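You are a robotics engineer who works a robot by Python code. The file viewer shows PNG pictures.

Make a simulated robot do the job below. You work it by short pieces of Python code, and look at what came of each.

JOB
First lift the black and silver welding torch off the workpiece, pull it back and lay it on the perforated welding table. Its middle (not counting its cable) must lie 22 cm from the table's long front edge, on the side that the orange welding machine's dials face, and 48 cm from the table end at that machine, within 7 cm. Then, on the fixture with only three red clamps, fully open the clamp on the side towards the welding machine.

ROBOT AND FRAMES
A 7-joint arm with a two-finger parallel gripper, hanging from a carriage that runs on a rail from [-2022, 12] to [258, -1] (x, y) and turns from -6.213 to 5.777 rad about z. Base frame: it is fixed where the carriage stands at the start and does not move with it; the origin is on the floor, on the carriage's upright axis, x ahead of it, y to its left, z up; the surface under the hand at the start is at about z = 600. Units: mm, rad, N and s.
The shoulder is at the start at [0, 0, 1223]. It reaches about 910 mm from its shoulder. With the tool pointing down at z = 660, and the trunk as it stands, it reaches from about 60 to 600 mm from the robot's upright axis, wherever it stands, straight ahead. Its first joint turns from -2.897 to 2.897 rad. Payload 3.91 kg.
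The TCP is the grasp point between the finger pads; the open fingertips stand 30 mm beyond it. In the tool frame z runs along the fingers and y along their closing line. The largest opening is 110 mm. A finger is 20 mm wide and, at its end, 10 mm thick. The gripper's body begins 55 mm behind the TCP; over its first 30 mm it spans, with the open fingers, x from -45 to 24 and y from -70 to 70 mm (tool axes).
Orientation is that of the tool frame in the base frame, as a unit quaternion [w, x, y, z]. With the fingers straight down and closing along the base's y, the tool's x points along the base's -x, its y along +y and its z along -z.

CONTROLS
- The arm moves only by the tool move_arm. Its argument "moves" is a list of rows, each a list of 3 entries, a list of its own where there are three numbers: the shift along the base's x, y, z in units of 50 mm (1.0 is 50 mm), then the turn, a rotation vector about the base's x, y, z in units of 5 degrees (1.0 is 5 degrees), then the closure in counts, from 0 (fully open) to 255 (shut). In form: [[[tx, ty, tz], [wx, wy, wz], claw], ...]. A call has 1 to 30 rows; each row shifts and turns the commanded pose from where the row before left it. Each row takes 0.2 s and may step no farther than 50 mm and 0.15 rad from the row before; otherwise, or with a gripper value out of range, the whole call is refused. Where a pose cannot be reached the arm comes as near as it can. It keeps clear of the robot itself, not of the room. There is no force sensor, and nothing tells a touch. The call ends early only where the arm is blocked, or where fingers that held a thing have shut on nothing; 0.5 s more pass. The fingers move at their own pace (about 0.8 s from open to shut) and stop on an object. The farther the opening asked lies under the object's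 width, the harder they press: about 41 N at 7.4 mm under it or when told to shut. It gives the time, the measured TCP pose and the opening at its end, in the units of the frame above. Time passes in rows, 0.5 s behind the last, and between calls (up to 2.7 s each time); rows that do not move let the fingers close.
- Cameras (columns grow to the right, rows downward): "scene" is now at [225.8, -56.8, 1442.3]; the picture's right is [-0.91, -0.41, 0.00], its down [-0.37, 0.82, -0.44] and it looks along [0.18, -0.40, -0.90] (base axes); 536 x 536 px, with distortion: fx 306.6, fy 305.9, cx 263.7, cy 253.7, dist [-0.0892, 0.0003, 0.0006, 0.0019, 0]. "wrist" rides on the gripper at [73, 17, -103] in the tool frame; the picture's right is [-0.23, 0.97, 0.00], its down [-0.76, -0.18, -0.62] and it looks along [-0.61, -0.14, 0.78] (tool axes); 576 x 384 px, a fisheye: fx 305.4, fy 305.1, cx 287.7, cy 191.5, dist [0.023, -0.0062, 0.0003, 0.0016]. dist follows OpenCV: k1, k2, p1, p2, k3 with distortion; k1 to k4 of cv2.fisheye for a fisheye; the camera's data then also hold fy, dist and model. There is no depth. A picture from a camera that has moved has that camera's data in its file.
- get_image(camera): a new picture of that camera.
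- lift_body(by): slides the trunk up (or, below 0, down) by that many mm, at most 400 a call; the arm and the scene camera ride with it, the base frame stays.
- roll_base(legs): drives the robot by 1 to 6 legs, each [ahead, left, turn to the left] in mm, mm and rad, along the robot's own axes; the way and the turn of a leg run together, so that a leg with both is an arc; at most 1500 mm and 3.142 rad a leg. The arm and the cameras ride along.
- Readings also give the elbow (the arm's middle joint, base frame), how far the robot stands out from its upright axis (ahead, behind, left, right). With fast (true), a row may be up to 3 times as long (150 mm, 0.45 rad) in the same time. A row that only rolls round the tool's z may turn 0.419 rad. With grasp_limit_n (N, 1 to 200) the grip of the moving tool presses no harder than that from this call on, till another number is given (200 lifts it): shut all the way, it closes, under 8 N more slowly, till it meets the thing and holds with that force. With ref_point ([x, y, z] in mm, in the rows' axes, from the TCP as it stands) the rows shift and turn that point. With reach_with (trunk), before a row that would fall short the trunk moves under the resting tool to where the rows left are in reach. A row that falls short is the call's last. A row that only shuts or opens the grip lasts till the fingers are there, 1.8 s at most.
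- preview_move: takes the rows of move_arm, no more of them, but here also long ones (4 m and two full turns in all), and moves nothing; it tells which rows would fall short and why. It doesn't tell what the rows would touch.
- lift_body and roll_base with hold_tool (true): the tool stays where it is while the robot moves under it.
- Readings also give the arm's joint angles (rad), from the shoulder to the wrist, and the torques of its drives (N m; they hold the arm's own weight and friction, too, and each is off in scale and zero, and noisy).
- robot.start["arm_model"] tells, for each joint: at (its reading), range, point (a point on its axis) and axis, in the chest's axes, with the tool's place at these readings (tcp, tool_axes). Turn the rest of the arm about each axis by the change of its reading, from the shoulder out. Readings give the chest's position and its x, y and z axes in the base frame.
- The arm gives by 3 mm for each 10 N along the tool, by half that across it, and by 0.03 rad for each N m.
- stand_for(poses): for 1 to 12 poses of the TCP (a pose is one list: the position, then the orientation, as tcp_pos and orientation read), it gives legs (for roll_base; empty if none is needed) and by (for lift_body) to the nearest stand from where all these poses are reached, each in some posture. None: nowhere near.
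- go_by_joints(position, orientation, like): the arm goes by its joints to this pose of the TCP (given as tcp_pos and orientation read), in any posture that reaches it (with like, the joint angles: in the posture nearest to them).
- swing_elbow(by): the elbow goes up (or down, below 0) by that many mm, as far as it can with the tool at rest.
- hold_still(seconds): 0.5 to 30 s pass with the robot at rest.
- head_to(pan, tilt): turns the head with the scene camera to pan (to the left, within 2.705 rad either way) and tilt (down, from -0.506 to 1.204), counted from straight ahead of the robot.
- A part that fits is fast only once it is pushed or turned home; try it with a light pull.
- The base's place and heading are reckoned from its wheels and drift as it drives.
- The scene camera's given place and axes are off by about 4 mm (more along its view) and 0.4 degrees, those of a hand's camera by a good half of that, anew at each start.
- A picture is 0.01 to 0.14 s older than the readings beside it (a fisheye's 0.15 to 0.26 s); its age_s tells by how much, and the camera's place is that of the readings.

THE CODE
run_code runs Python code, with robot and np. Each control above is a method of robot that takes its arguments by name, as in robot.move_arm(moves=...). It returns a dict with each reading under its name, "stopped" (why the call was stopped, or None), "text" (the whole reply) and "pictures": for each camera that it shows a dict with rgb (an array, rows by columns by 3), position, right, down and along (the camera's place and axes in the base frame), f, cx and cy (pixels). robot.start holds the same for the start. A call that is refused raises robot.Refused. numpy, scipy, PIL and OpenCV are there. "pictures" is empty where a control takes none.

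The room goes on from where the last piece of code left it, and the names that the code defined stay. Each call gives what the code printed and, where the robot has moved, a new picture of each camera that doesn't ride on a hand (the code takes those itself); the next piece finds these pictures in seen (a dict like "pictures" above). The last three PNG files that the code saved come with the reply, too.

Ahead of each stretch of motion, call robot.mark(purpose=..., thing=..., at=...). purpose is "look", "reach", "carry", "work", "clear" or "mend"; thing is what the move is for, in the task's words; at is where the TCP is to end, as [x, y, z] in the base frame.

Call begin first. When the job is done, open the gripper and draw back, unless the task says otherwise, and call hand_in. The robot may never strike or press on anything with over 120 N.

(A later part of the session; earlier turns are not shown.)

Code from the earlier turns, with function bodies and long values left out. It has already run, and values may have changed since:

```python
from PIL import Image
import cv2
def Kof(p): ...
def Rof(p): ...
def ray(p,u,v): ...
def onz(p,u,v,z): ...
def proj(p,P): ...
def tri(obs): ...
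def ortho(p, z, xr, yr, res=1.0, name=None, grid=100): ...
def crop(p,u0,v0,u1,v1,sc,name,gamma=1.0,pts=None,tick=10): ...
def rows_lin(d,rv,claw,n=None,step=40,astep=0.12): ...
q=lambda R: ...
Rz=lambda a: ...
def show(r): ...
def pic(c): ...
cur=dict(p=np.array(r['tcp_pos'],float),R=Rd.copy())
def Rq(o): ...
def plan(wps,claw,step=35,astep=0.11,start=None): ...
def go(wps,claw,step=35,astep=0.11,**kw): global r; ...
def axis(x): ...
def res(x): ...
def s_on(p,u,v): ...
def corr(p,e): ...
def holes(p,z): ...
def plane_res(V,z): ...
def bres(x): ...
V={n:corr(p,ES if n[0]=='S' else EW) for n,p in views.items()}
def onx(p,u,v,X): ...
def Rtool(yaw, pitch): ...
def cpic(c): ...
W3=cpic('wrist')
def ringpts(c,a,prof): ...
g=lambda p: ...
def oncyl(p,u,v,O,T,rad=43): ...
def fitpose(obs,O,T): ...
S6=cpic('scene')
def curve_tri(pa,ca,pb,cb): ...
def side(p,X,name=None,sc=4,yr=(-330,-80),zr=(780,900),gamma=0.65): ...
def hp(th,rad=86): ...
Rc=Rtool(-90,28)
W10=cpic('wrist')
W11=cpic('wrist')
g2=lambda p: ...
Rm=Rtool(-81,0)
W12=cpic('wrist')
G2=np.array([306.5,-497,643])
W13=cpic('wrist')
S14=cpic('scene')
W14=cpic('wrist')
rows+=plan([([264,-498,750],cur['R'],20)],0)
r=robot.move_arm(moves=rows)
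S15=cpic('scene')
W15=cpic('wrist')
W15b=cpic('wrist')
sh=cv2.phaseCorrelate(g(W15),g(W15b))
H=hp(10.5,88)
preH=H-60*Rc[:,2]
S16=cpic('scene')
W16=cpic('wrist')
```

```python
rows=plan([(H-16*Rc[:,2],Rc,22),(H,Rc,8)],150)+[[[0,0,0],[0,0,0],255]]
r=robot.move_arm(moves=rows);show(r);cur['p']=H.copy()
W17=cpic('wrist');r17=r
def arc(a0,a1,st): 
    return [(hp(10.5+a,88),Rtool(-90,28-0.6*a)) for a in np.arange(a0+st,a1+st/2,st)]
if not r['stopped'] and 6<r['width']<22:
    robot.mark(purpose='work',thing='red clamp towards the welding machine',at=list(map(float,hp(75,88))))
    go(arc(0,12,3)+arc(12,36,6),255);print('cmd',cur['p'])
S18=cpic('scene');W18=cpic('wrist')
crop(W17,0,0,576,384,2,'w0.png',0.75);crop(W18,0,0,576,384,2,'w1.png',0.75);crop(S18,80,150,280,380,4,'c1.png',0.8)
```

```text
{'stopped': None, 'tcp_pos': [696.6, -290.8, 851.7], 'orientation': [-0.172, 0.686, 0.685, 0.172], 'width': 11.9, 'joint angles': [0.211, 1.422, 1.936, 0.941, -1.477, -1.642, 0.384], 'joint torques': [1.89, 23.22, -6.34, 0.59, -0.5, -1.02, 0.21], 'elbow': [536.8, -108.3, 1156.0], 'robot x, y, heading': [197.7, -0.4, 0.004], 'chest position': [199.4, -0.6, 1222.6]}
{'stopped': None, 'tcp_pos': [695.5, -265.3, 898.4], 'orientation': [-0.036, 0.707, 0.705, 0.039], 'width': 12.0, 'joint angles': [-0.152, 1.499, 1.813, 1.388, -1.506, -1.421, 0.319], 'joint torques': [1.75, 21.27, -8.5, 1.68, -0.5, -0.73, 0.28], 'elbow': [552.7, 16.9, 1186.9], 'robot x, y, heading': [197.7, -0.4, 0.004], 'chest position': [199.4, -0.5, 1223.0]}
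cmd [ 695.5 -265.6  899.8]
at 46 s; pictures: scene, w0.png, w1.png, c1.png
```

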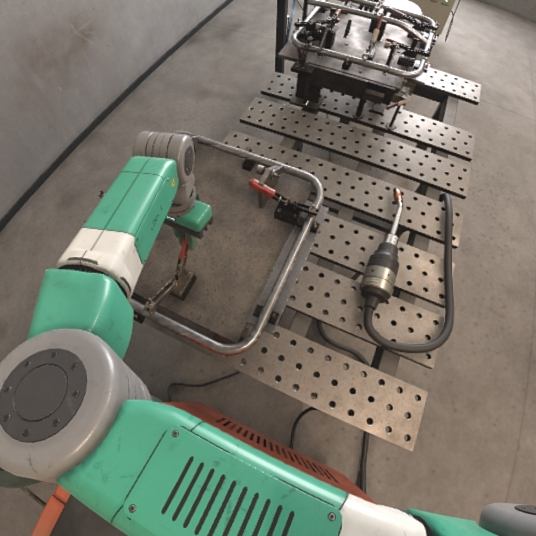

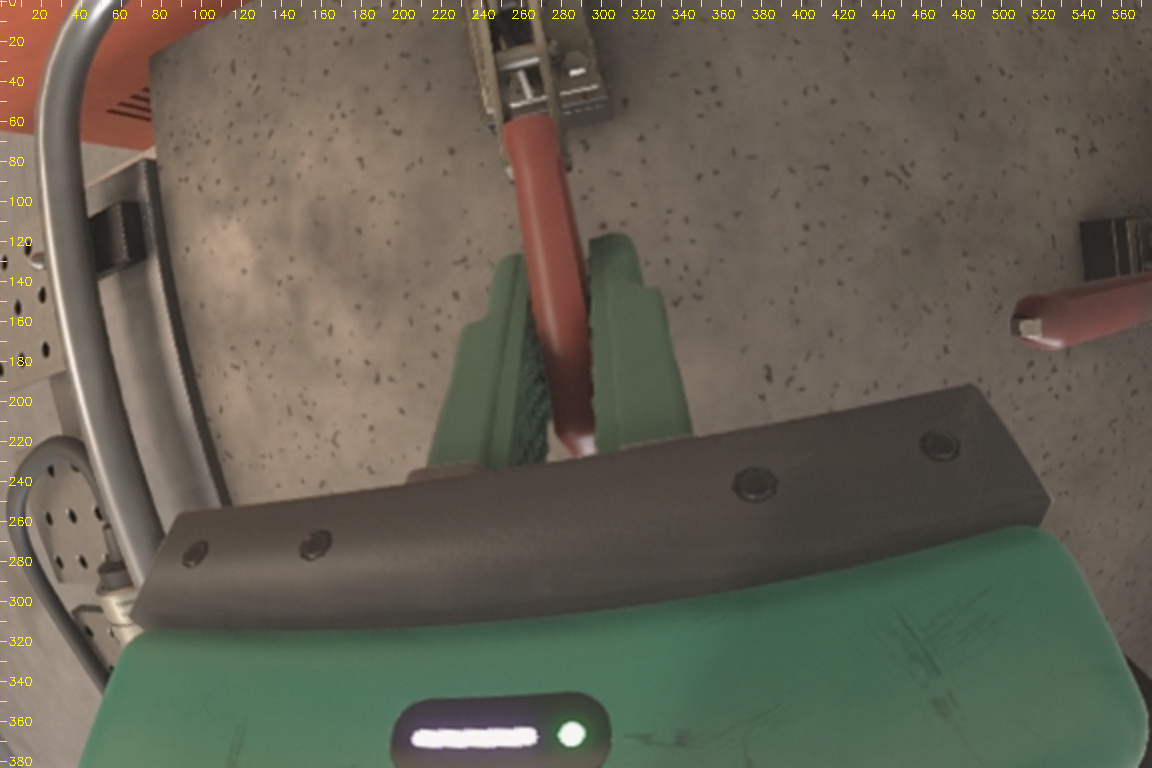

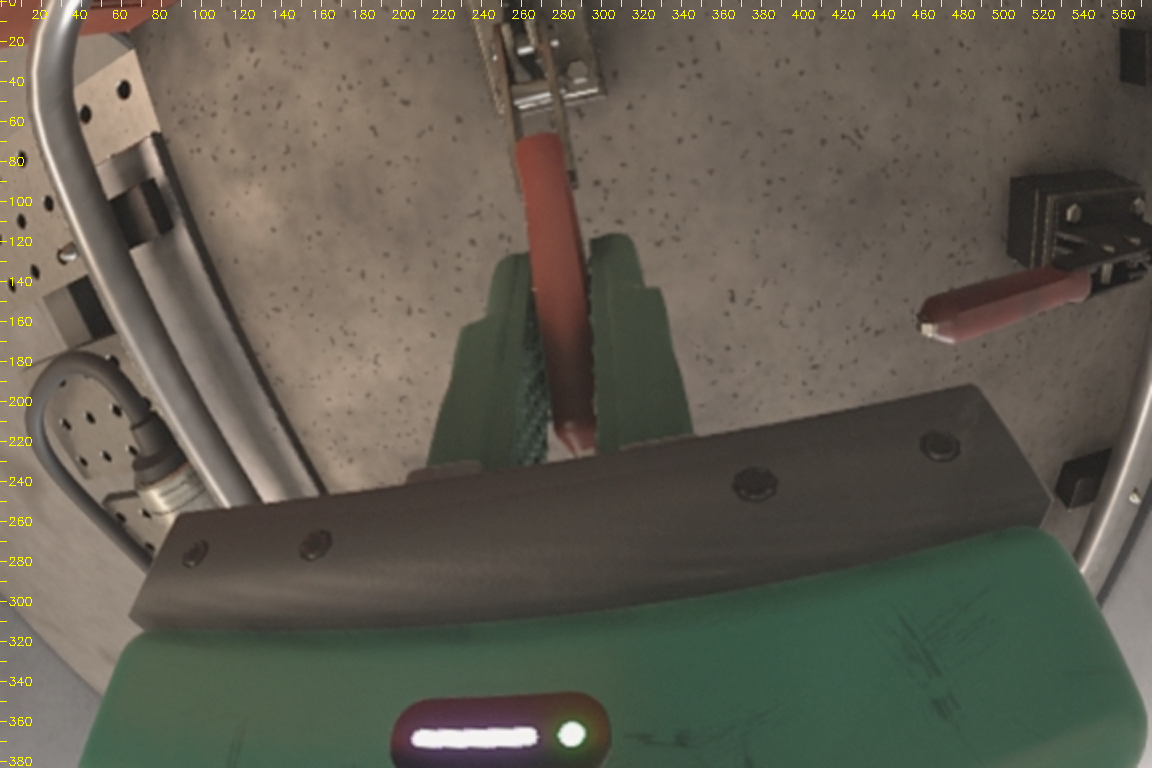

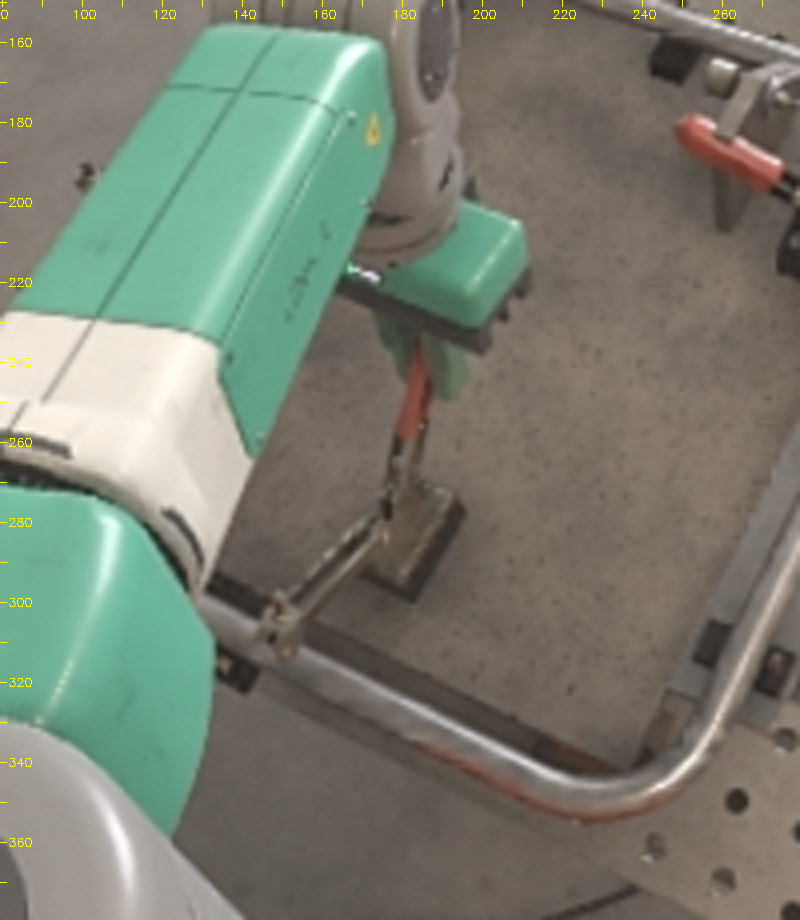

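```python
Image.fromarray(np.vstack([side(p,697,sc=3,zr=(790,950)) for p in (S6,S18)])).save('c1.png')
```

```text
at 46 s; pictures: c1.png
```

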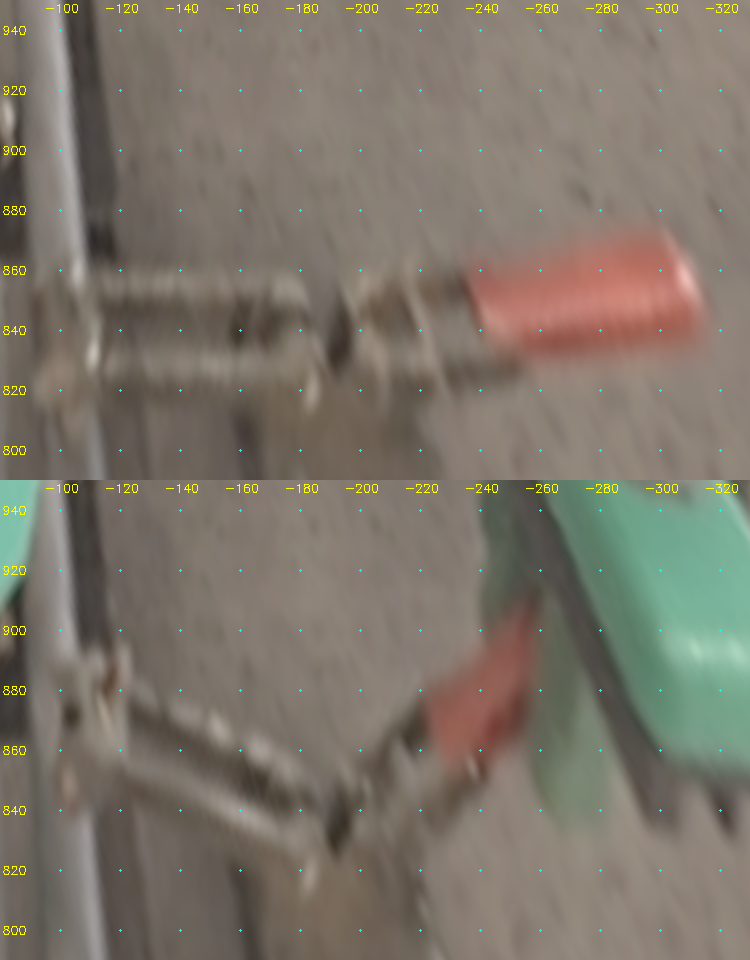

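```python
go(arc(36,48,6)+arc(48,60,4),255);print('cmd',cur['p'])
S19=cpic('scene');W19=cpic('wrist')
crop(W19,0,0,576,384,2,'w1.png',0.75);crop(S19,110,200,230,330,7,'c2.png',0.8)
side(S19,697,'c1.png',sc=4,zr=(790,970))
```

```text
{'stopped': None, 'tcp_pos': [697.5, -234.1, 918.2], 'orientation': [0.051, 0.705, 0.706, -0.049], 'width': 12.0, 'joint angles': [-0.384, 1.487, 1.745, 1.58, -1.534, -1.262, 0.374], 'joint torques': [1.53, 19.64, -8.3, 3.19, -0.89, -0.74, 0.19], 'elbow': [540.8, 97.4, 1183.2], 'robot x, y, heading': [197.7, -0.4, 0.004], 'chest position': [198.8, -0.5, 1220.1]}
cmd [ 695.5 -234.4  919. ]
at 47 s; pictures: scene, w1.png, c2.png, c1.png
```

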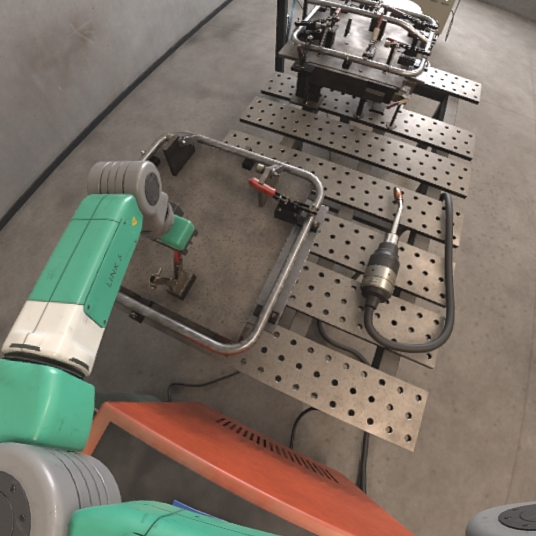

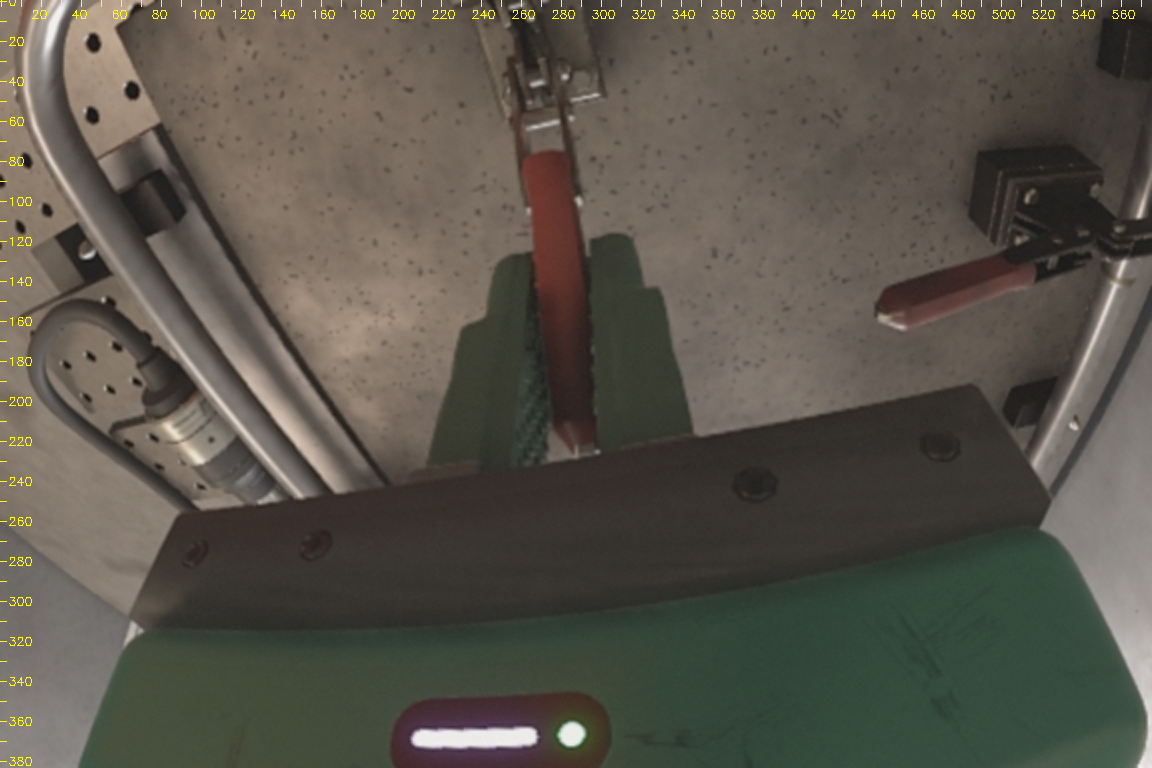

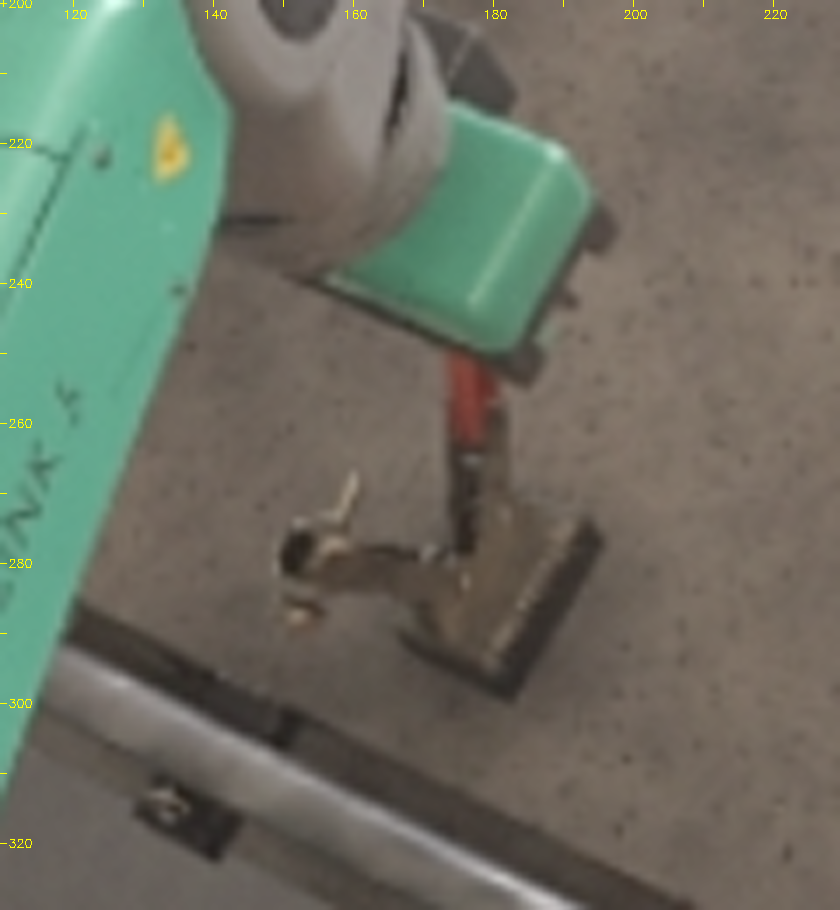

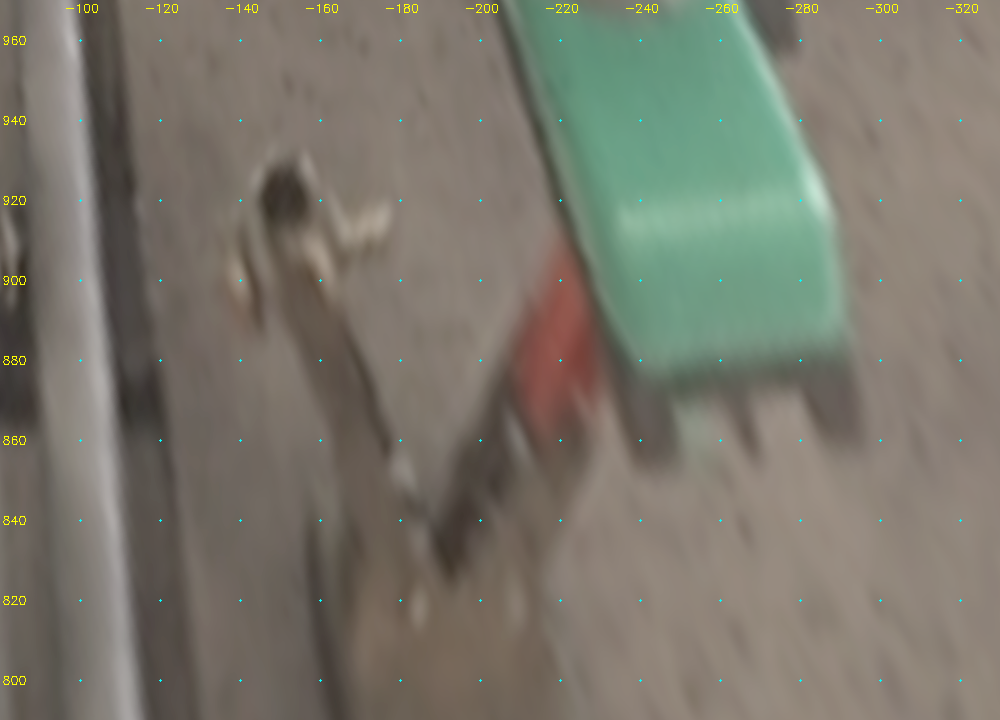

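```python
go(arc(60,69,3),255);print('cmd',cur['p']);ang=69
ims=[side(cpic('scene'),697,sc=3,yr=(-280,-120),zr=(790,970))]
while ang<73 and not r['stopped'] and abs(r['joint torques'][0]-1.5)<5:
    go(arc(ang,ang+2.5,1.25),255);ang+=2.5;print(ang,'cmd',cur['p'])
    ims.append(side(cpic('scene'),697,sc=3,yr=(-280,-120),zr=(790,970)))
S20=cpic('scene');W20=cpic('wrist')
crop(W20,0,0,576,384,2,'w1.png',0.75);crop(S20,110,200,230,330,7,'c2.png',0.8)
Image.fromarray(np.hstack(ims)).save('c1.png')
```

```text
{'stopped': None, 'tcp_pos': [695.8, -227.9, 921.2], 'orientation': [0.08, 0.703, 0.703, -0.079], 'width': 12.0, 'joint angles': [-0.457, 1.459, 1.723, 1.62, -1.539, -1.218, 0.414], 'joint torques': [-4.64, 22.01, -8.22, 1.67, -0.62, -2.34, 0.29], 'elbow': [531.5, 119.5, 1175.2], 'robot x, y, heading': [197.7, -0.4, 0.004], 'chest position': [198.4, -1.5, 1219.9]}
cmd [ 695.5 -221.   922.5]
at 48 s; pictures: scene, w1.png, c2.png, c1.png
```

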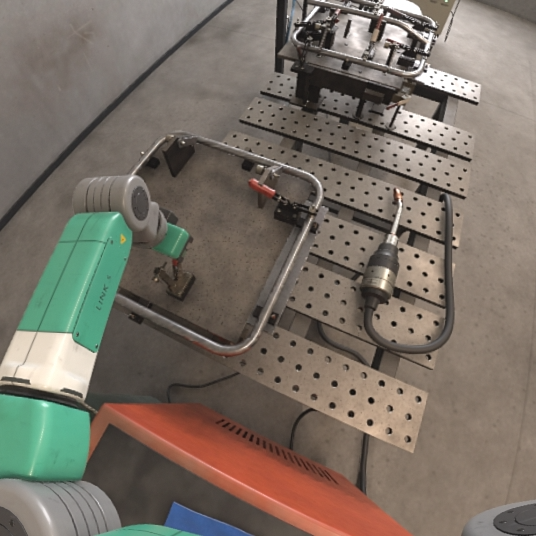

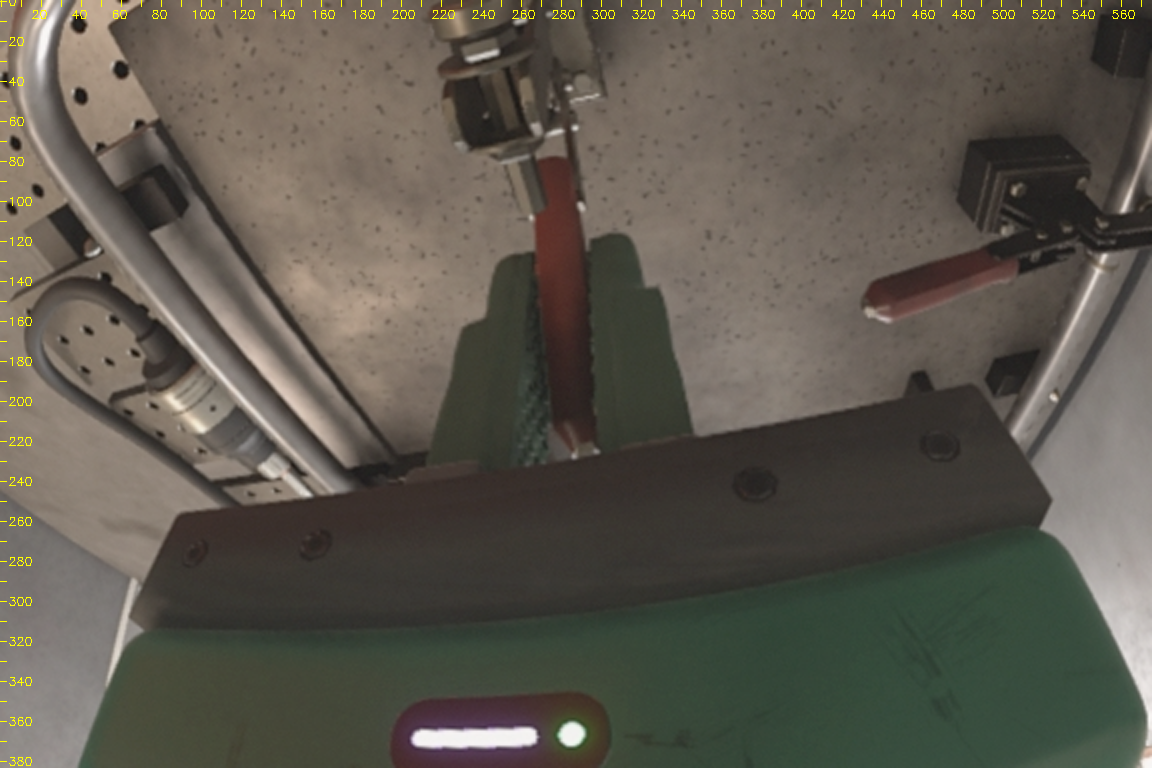

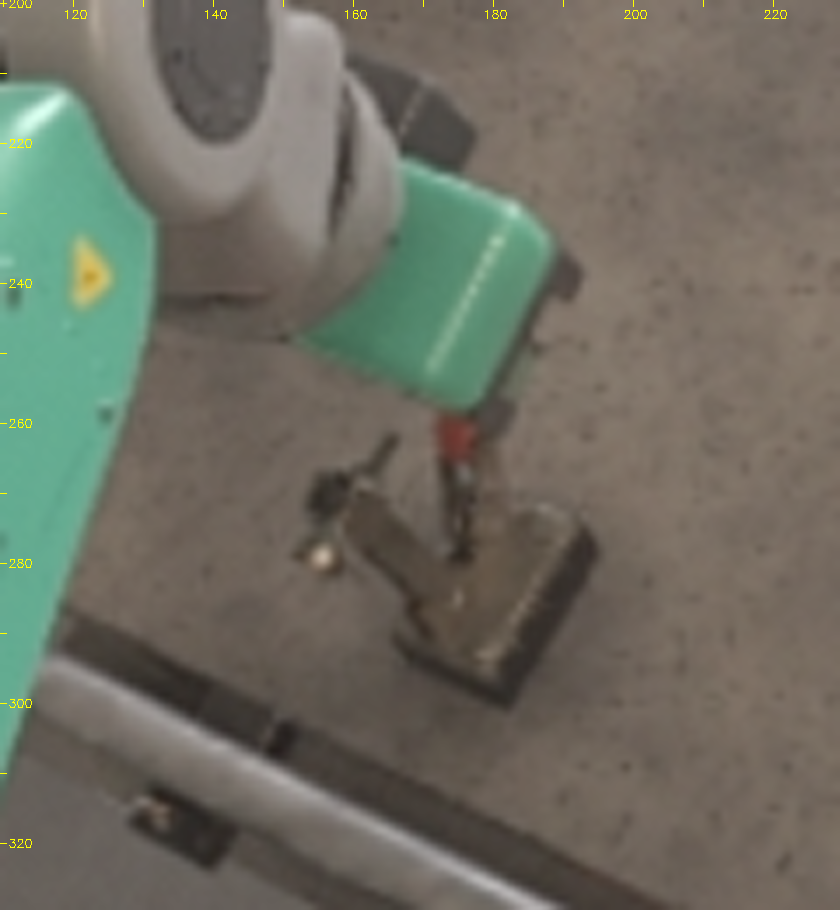

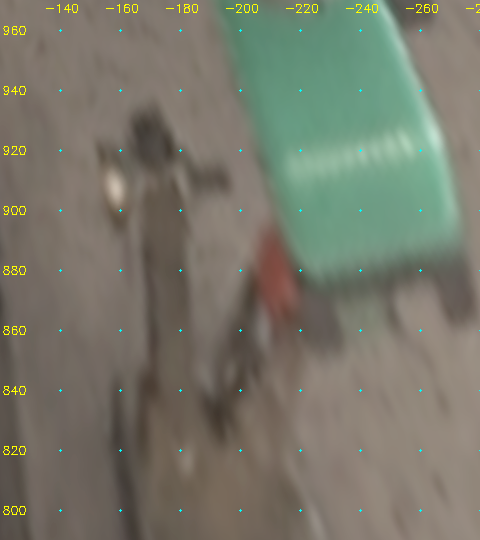

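```python
go([(hp(10.5+70.5,88),cur['R']),(hp(10.5+72,88),cur['R'])],255);print('cmd',cur['p'])
S21=cpic('scene');W21=cpic('wrist')
crop(W21,0,0,576,384,2,'w1.png',0.75)
Image.fromarray(np.hstack([crop(p,140,245,205,310,9,None,0.7) for p in (S20,S21)])).save('c2.png')
Image.fromarray(np.hstack([side(p,697,sc=3,yr=(-280,-120),zr=(790,970)) for p in (S20,S21)])).save('c1.png')
```

```text
{'stopped': None, 'tcp_pos': [695.8, -227.9, 921.2], 'orientation': [0.082, 0.703, 0.702, -0.081], 'width': 11.9, 'joint angles': [-0.463, 1.456, 1.723, 1.623, -1.539, -1.215, 0.415], 'joint torques': [-7.69, 22.3, -8.14, 1.51, -0.45, -3.76, 0.4], 'elbow': [529.0, 124.7, 1174.6], 'robot x, y, heading': [197.7, -0.4, 0.004], 'chest position': [198.6, -2.3, 1218.9]}
cmd [ 695.5 -216.5  923.2]
at 49 s; pictures: scene, w1.png, c2.png, c1.png
```

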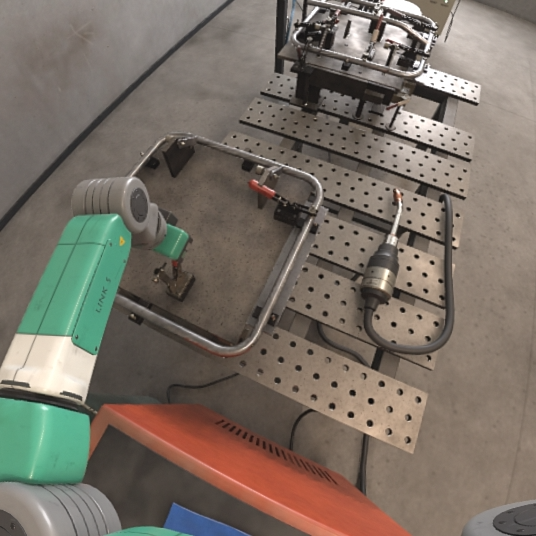

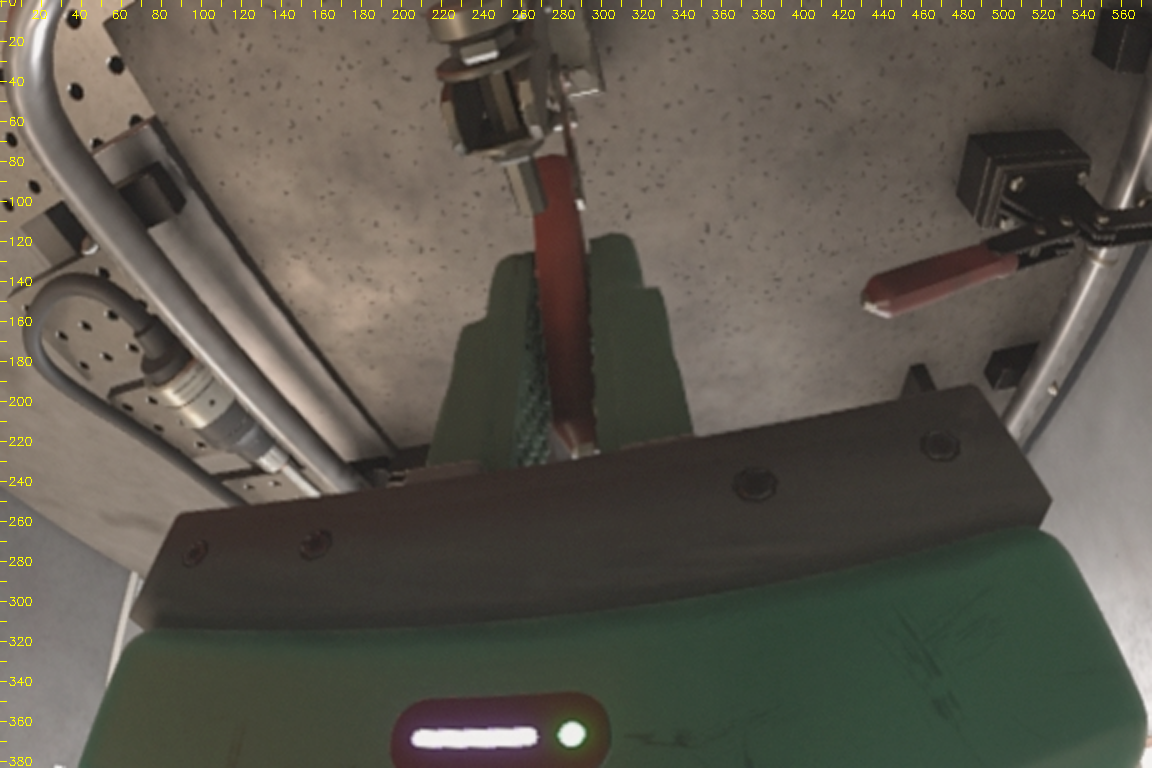

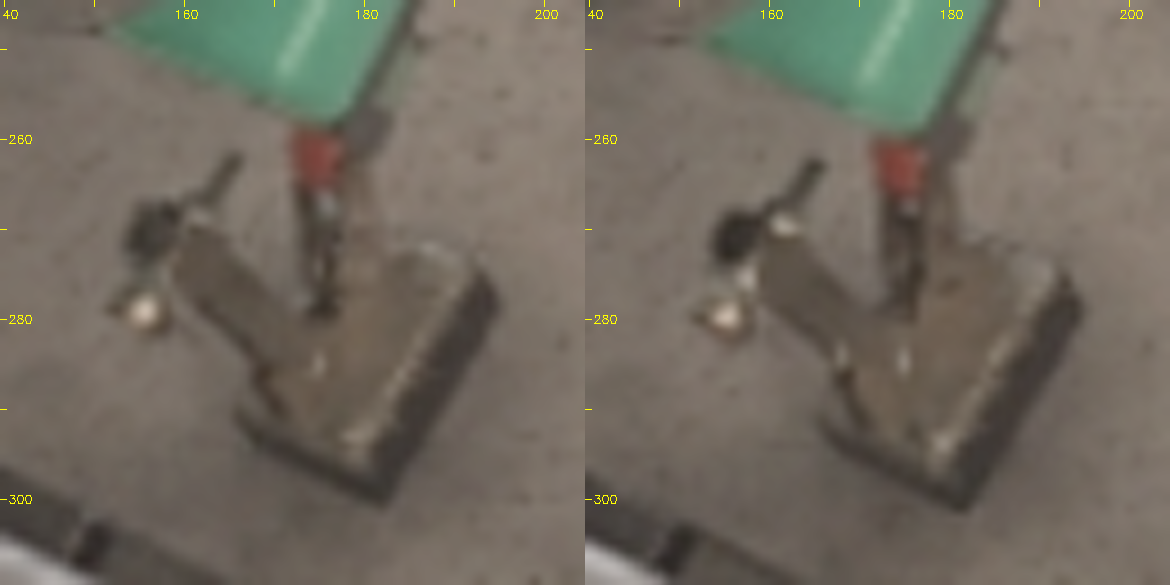

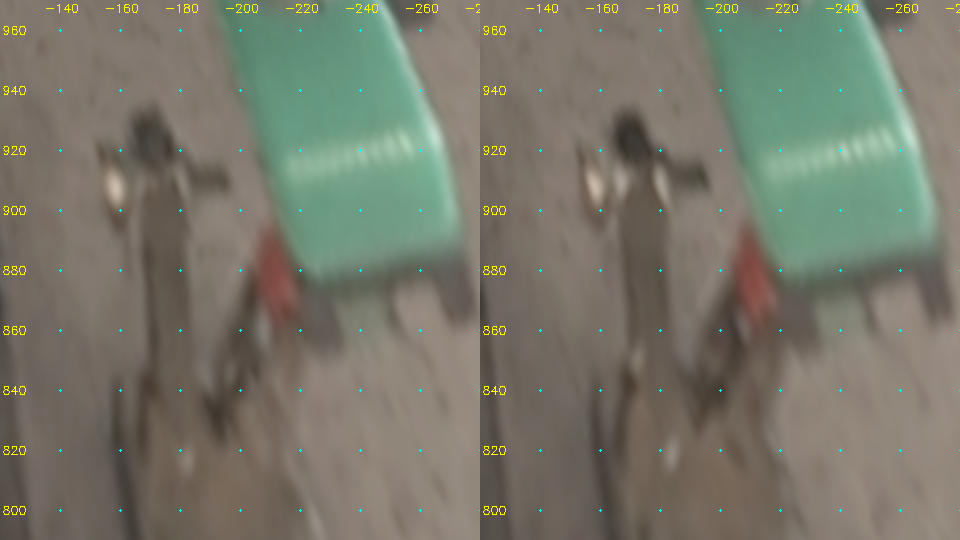

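```python
E=np.array([690.,-205,1060])
robot.mark(purpose='clear',thing='red clamp towards the welding machine',at=list(map(float,E)))
P1=hp(10.5+66,88);Rr=cur['R']
rows=plan([(P1,Rr,5)],255)+[[[0,0,0],[0,0,0],130]]+plan([(P1+[0,3,70],Rr,20,60),(E,Rtool(-90,-10),25,0)],0,start=(P1,Rr))
print(robot.preview_move(moves=rows)['text'])
r=robot.move_arm(moves=rows);show(r);cur['p']=E;cur['R']=Rtool(-90,-10)
```

```text
every row is in reach
{'stopped': None, 'tcp_pos': [689.3, -204.2, 1059.5], 'orientation': [0.06, 0.704, 0.705, -0.062], 'width': 109.9, 'joint angles': [-0.501, 1.655, 1.55, 1.688, -1.724, -1.422, 0.386], 'joint torques': [0.45, 19.33, -8.85, -0.81, -0.06, -0.04, 0.4], 'elbow': [526.7, 135.7, 1257.1], 'robot x, y, heading': [197.7, -0.3, 0.004], 'chest position': [197.8, -0.6, 1223.8]}
at 52 s; pictures: scene
```

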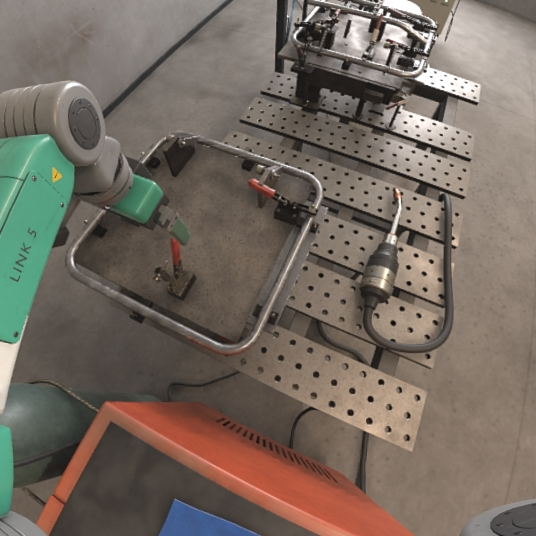

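```python
S22=cpic('scene');W22=cpic('wrist')
crop(W22,0,0,576,384,2,'w1.png',0.75,pts=[hp(75.5,x) for x in (0,40,88,112)])
a=np.hstack([crop(p,140,235,205,310,8,None,0.7) for p in (S21,S22)]);Image.fromarray(a).save('c2.png')
crop(S22,230,150,490,470,3,'c1.png',0.8)
cn=onz(S22,412,450.5,600);re=onz(S22,370.5,305,642);tp=onz(S22,396,188,610);m=(re+tp)/2
print(cn,re,tp,'from front',m[0]-cn[0],'from end',cn[1]-m[1])
```

```text
[ 49.3 -90.7 600. ] [ 263.7 -386.3  642. ] [ 289.6 -838.1  610. ] from front 227.36589380117744 from end 521.5163082568856
at 52 s; pictures: w1.png, c2.png, c1.png
```

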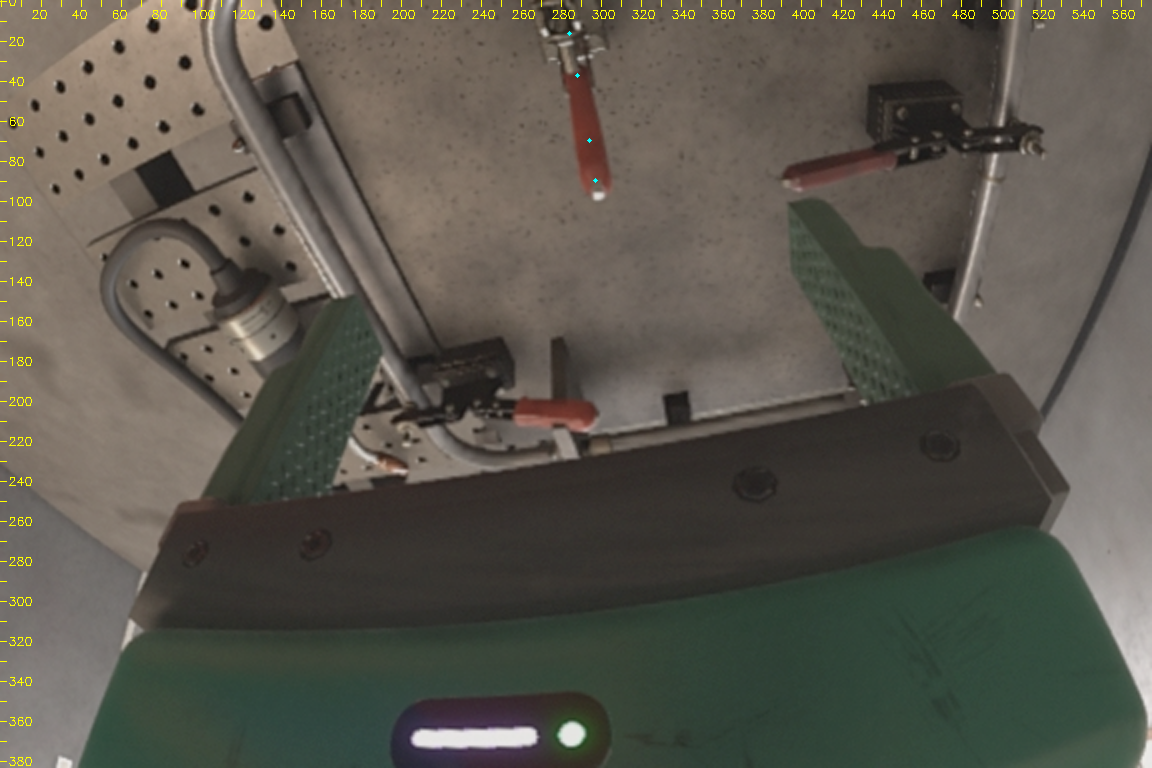

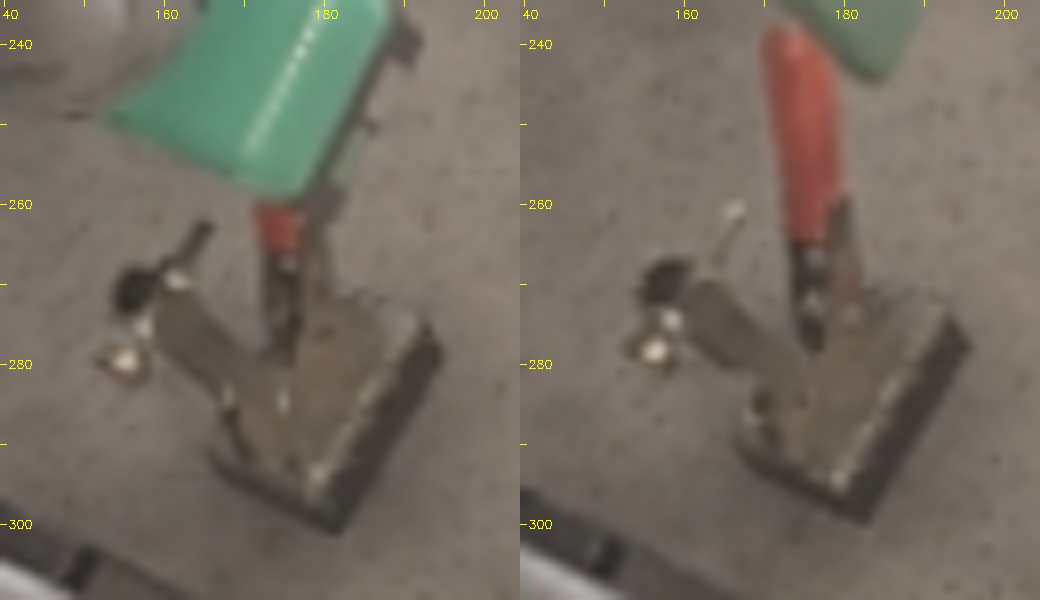

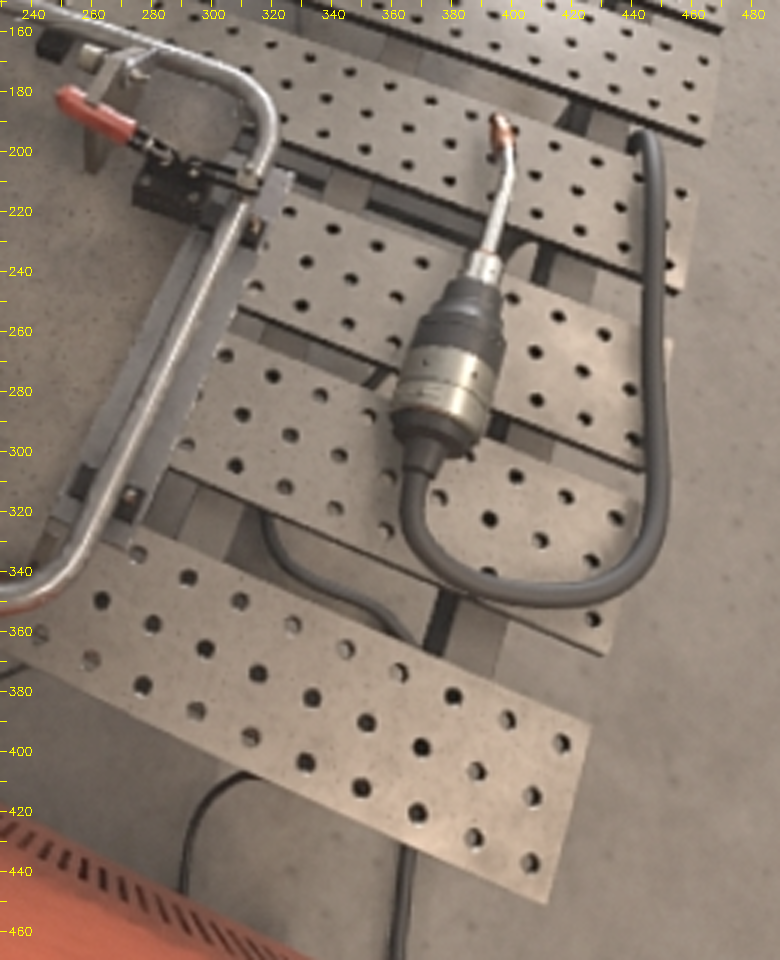

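Request:
hand_in()

```text
Handed in.
```

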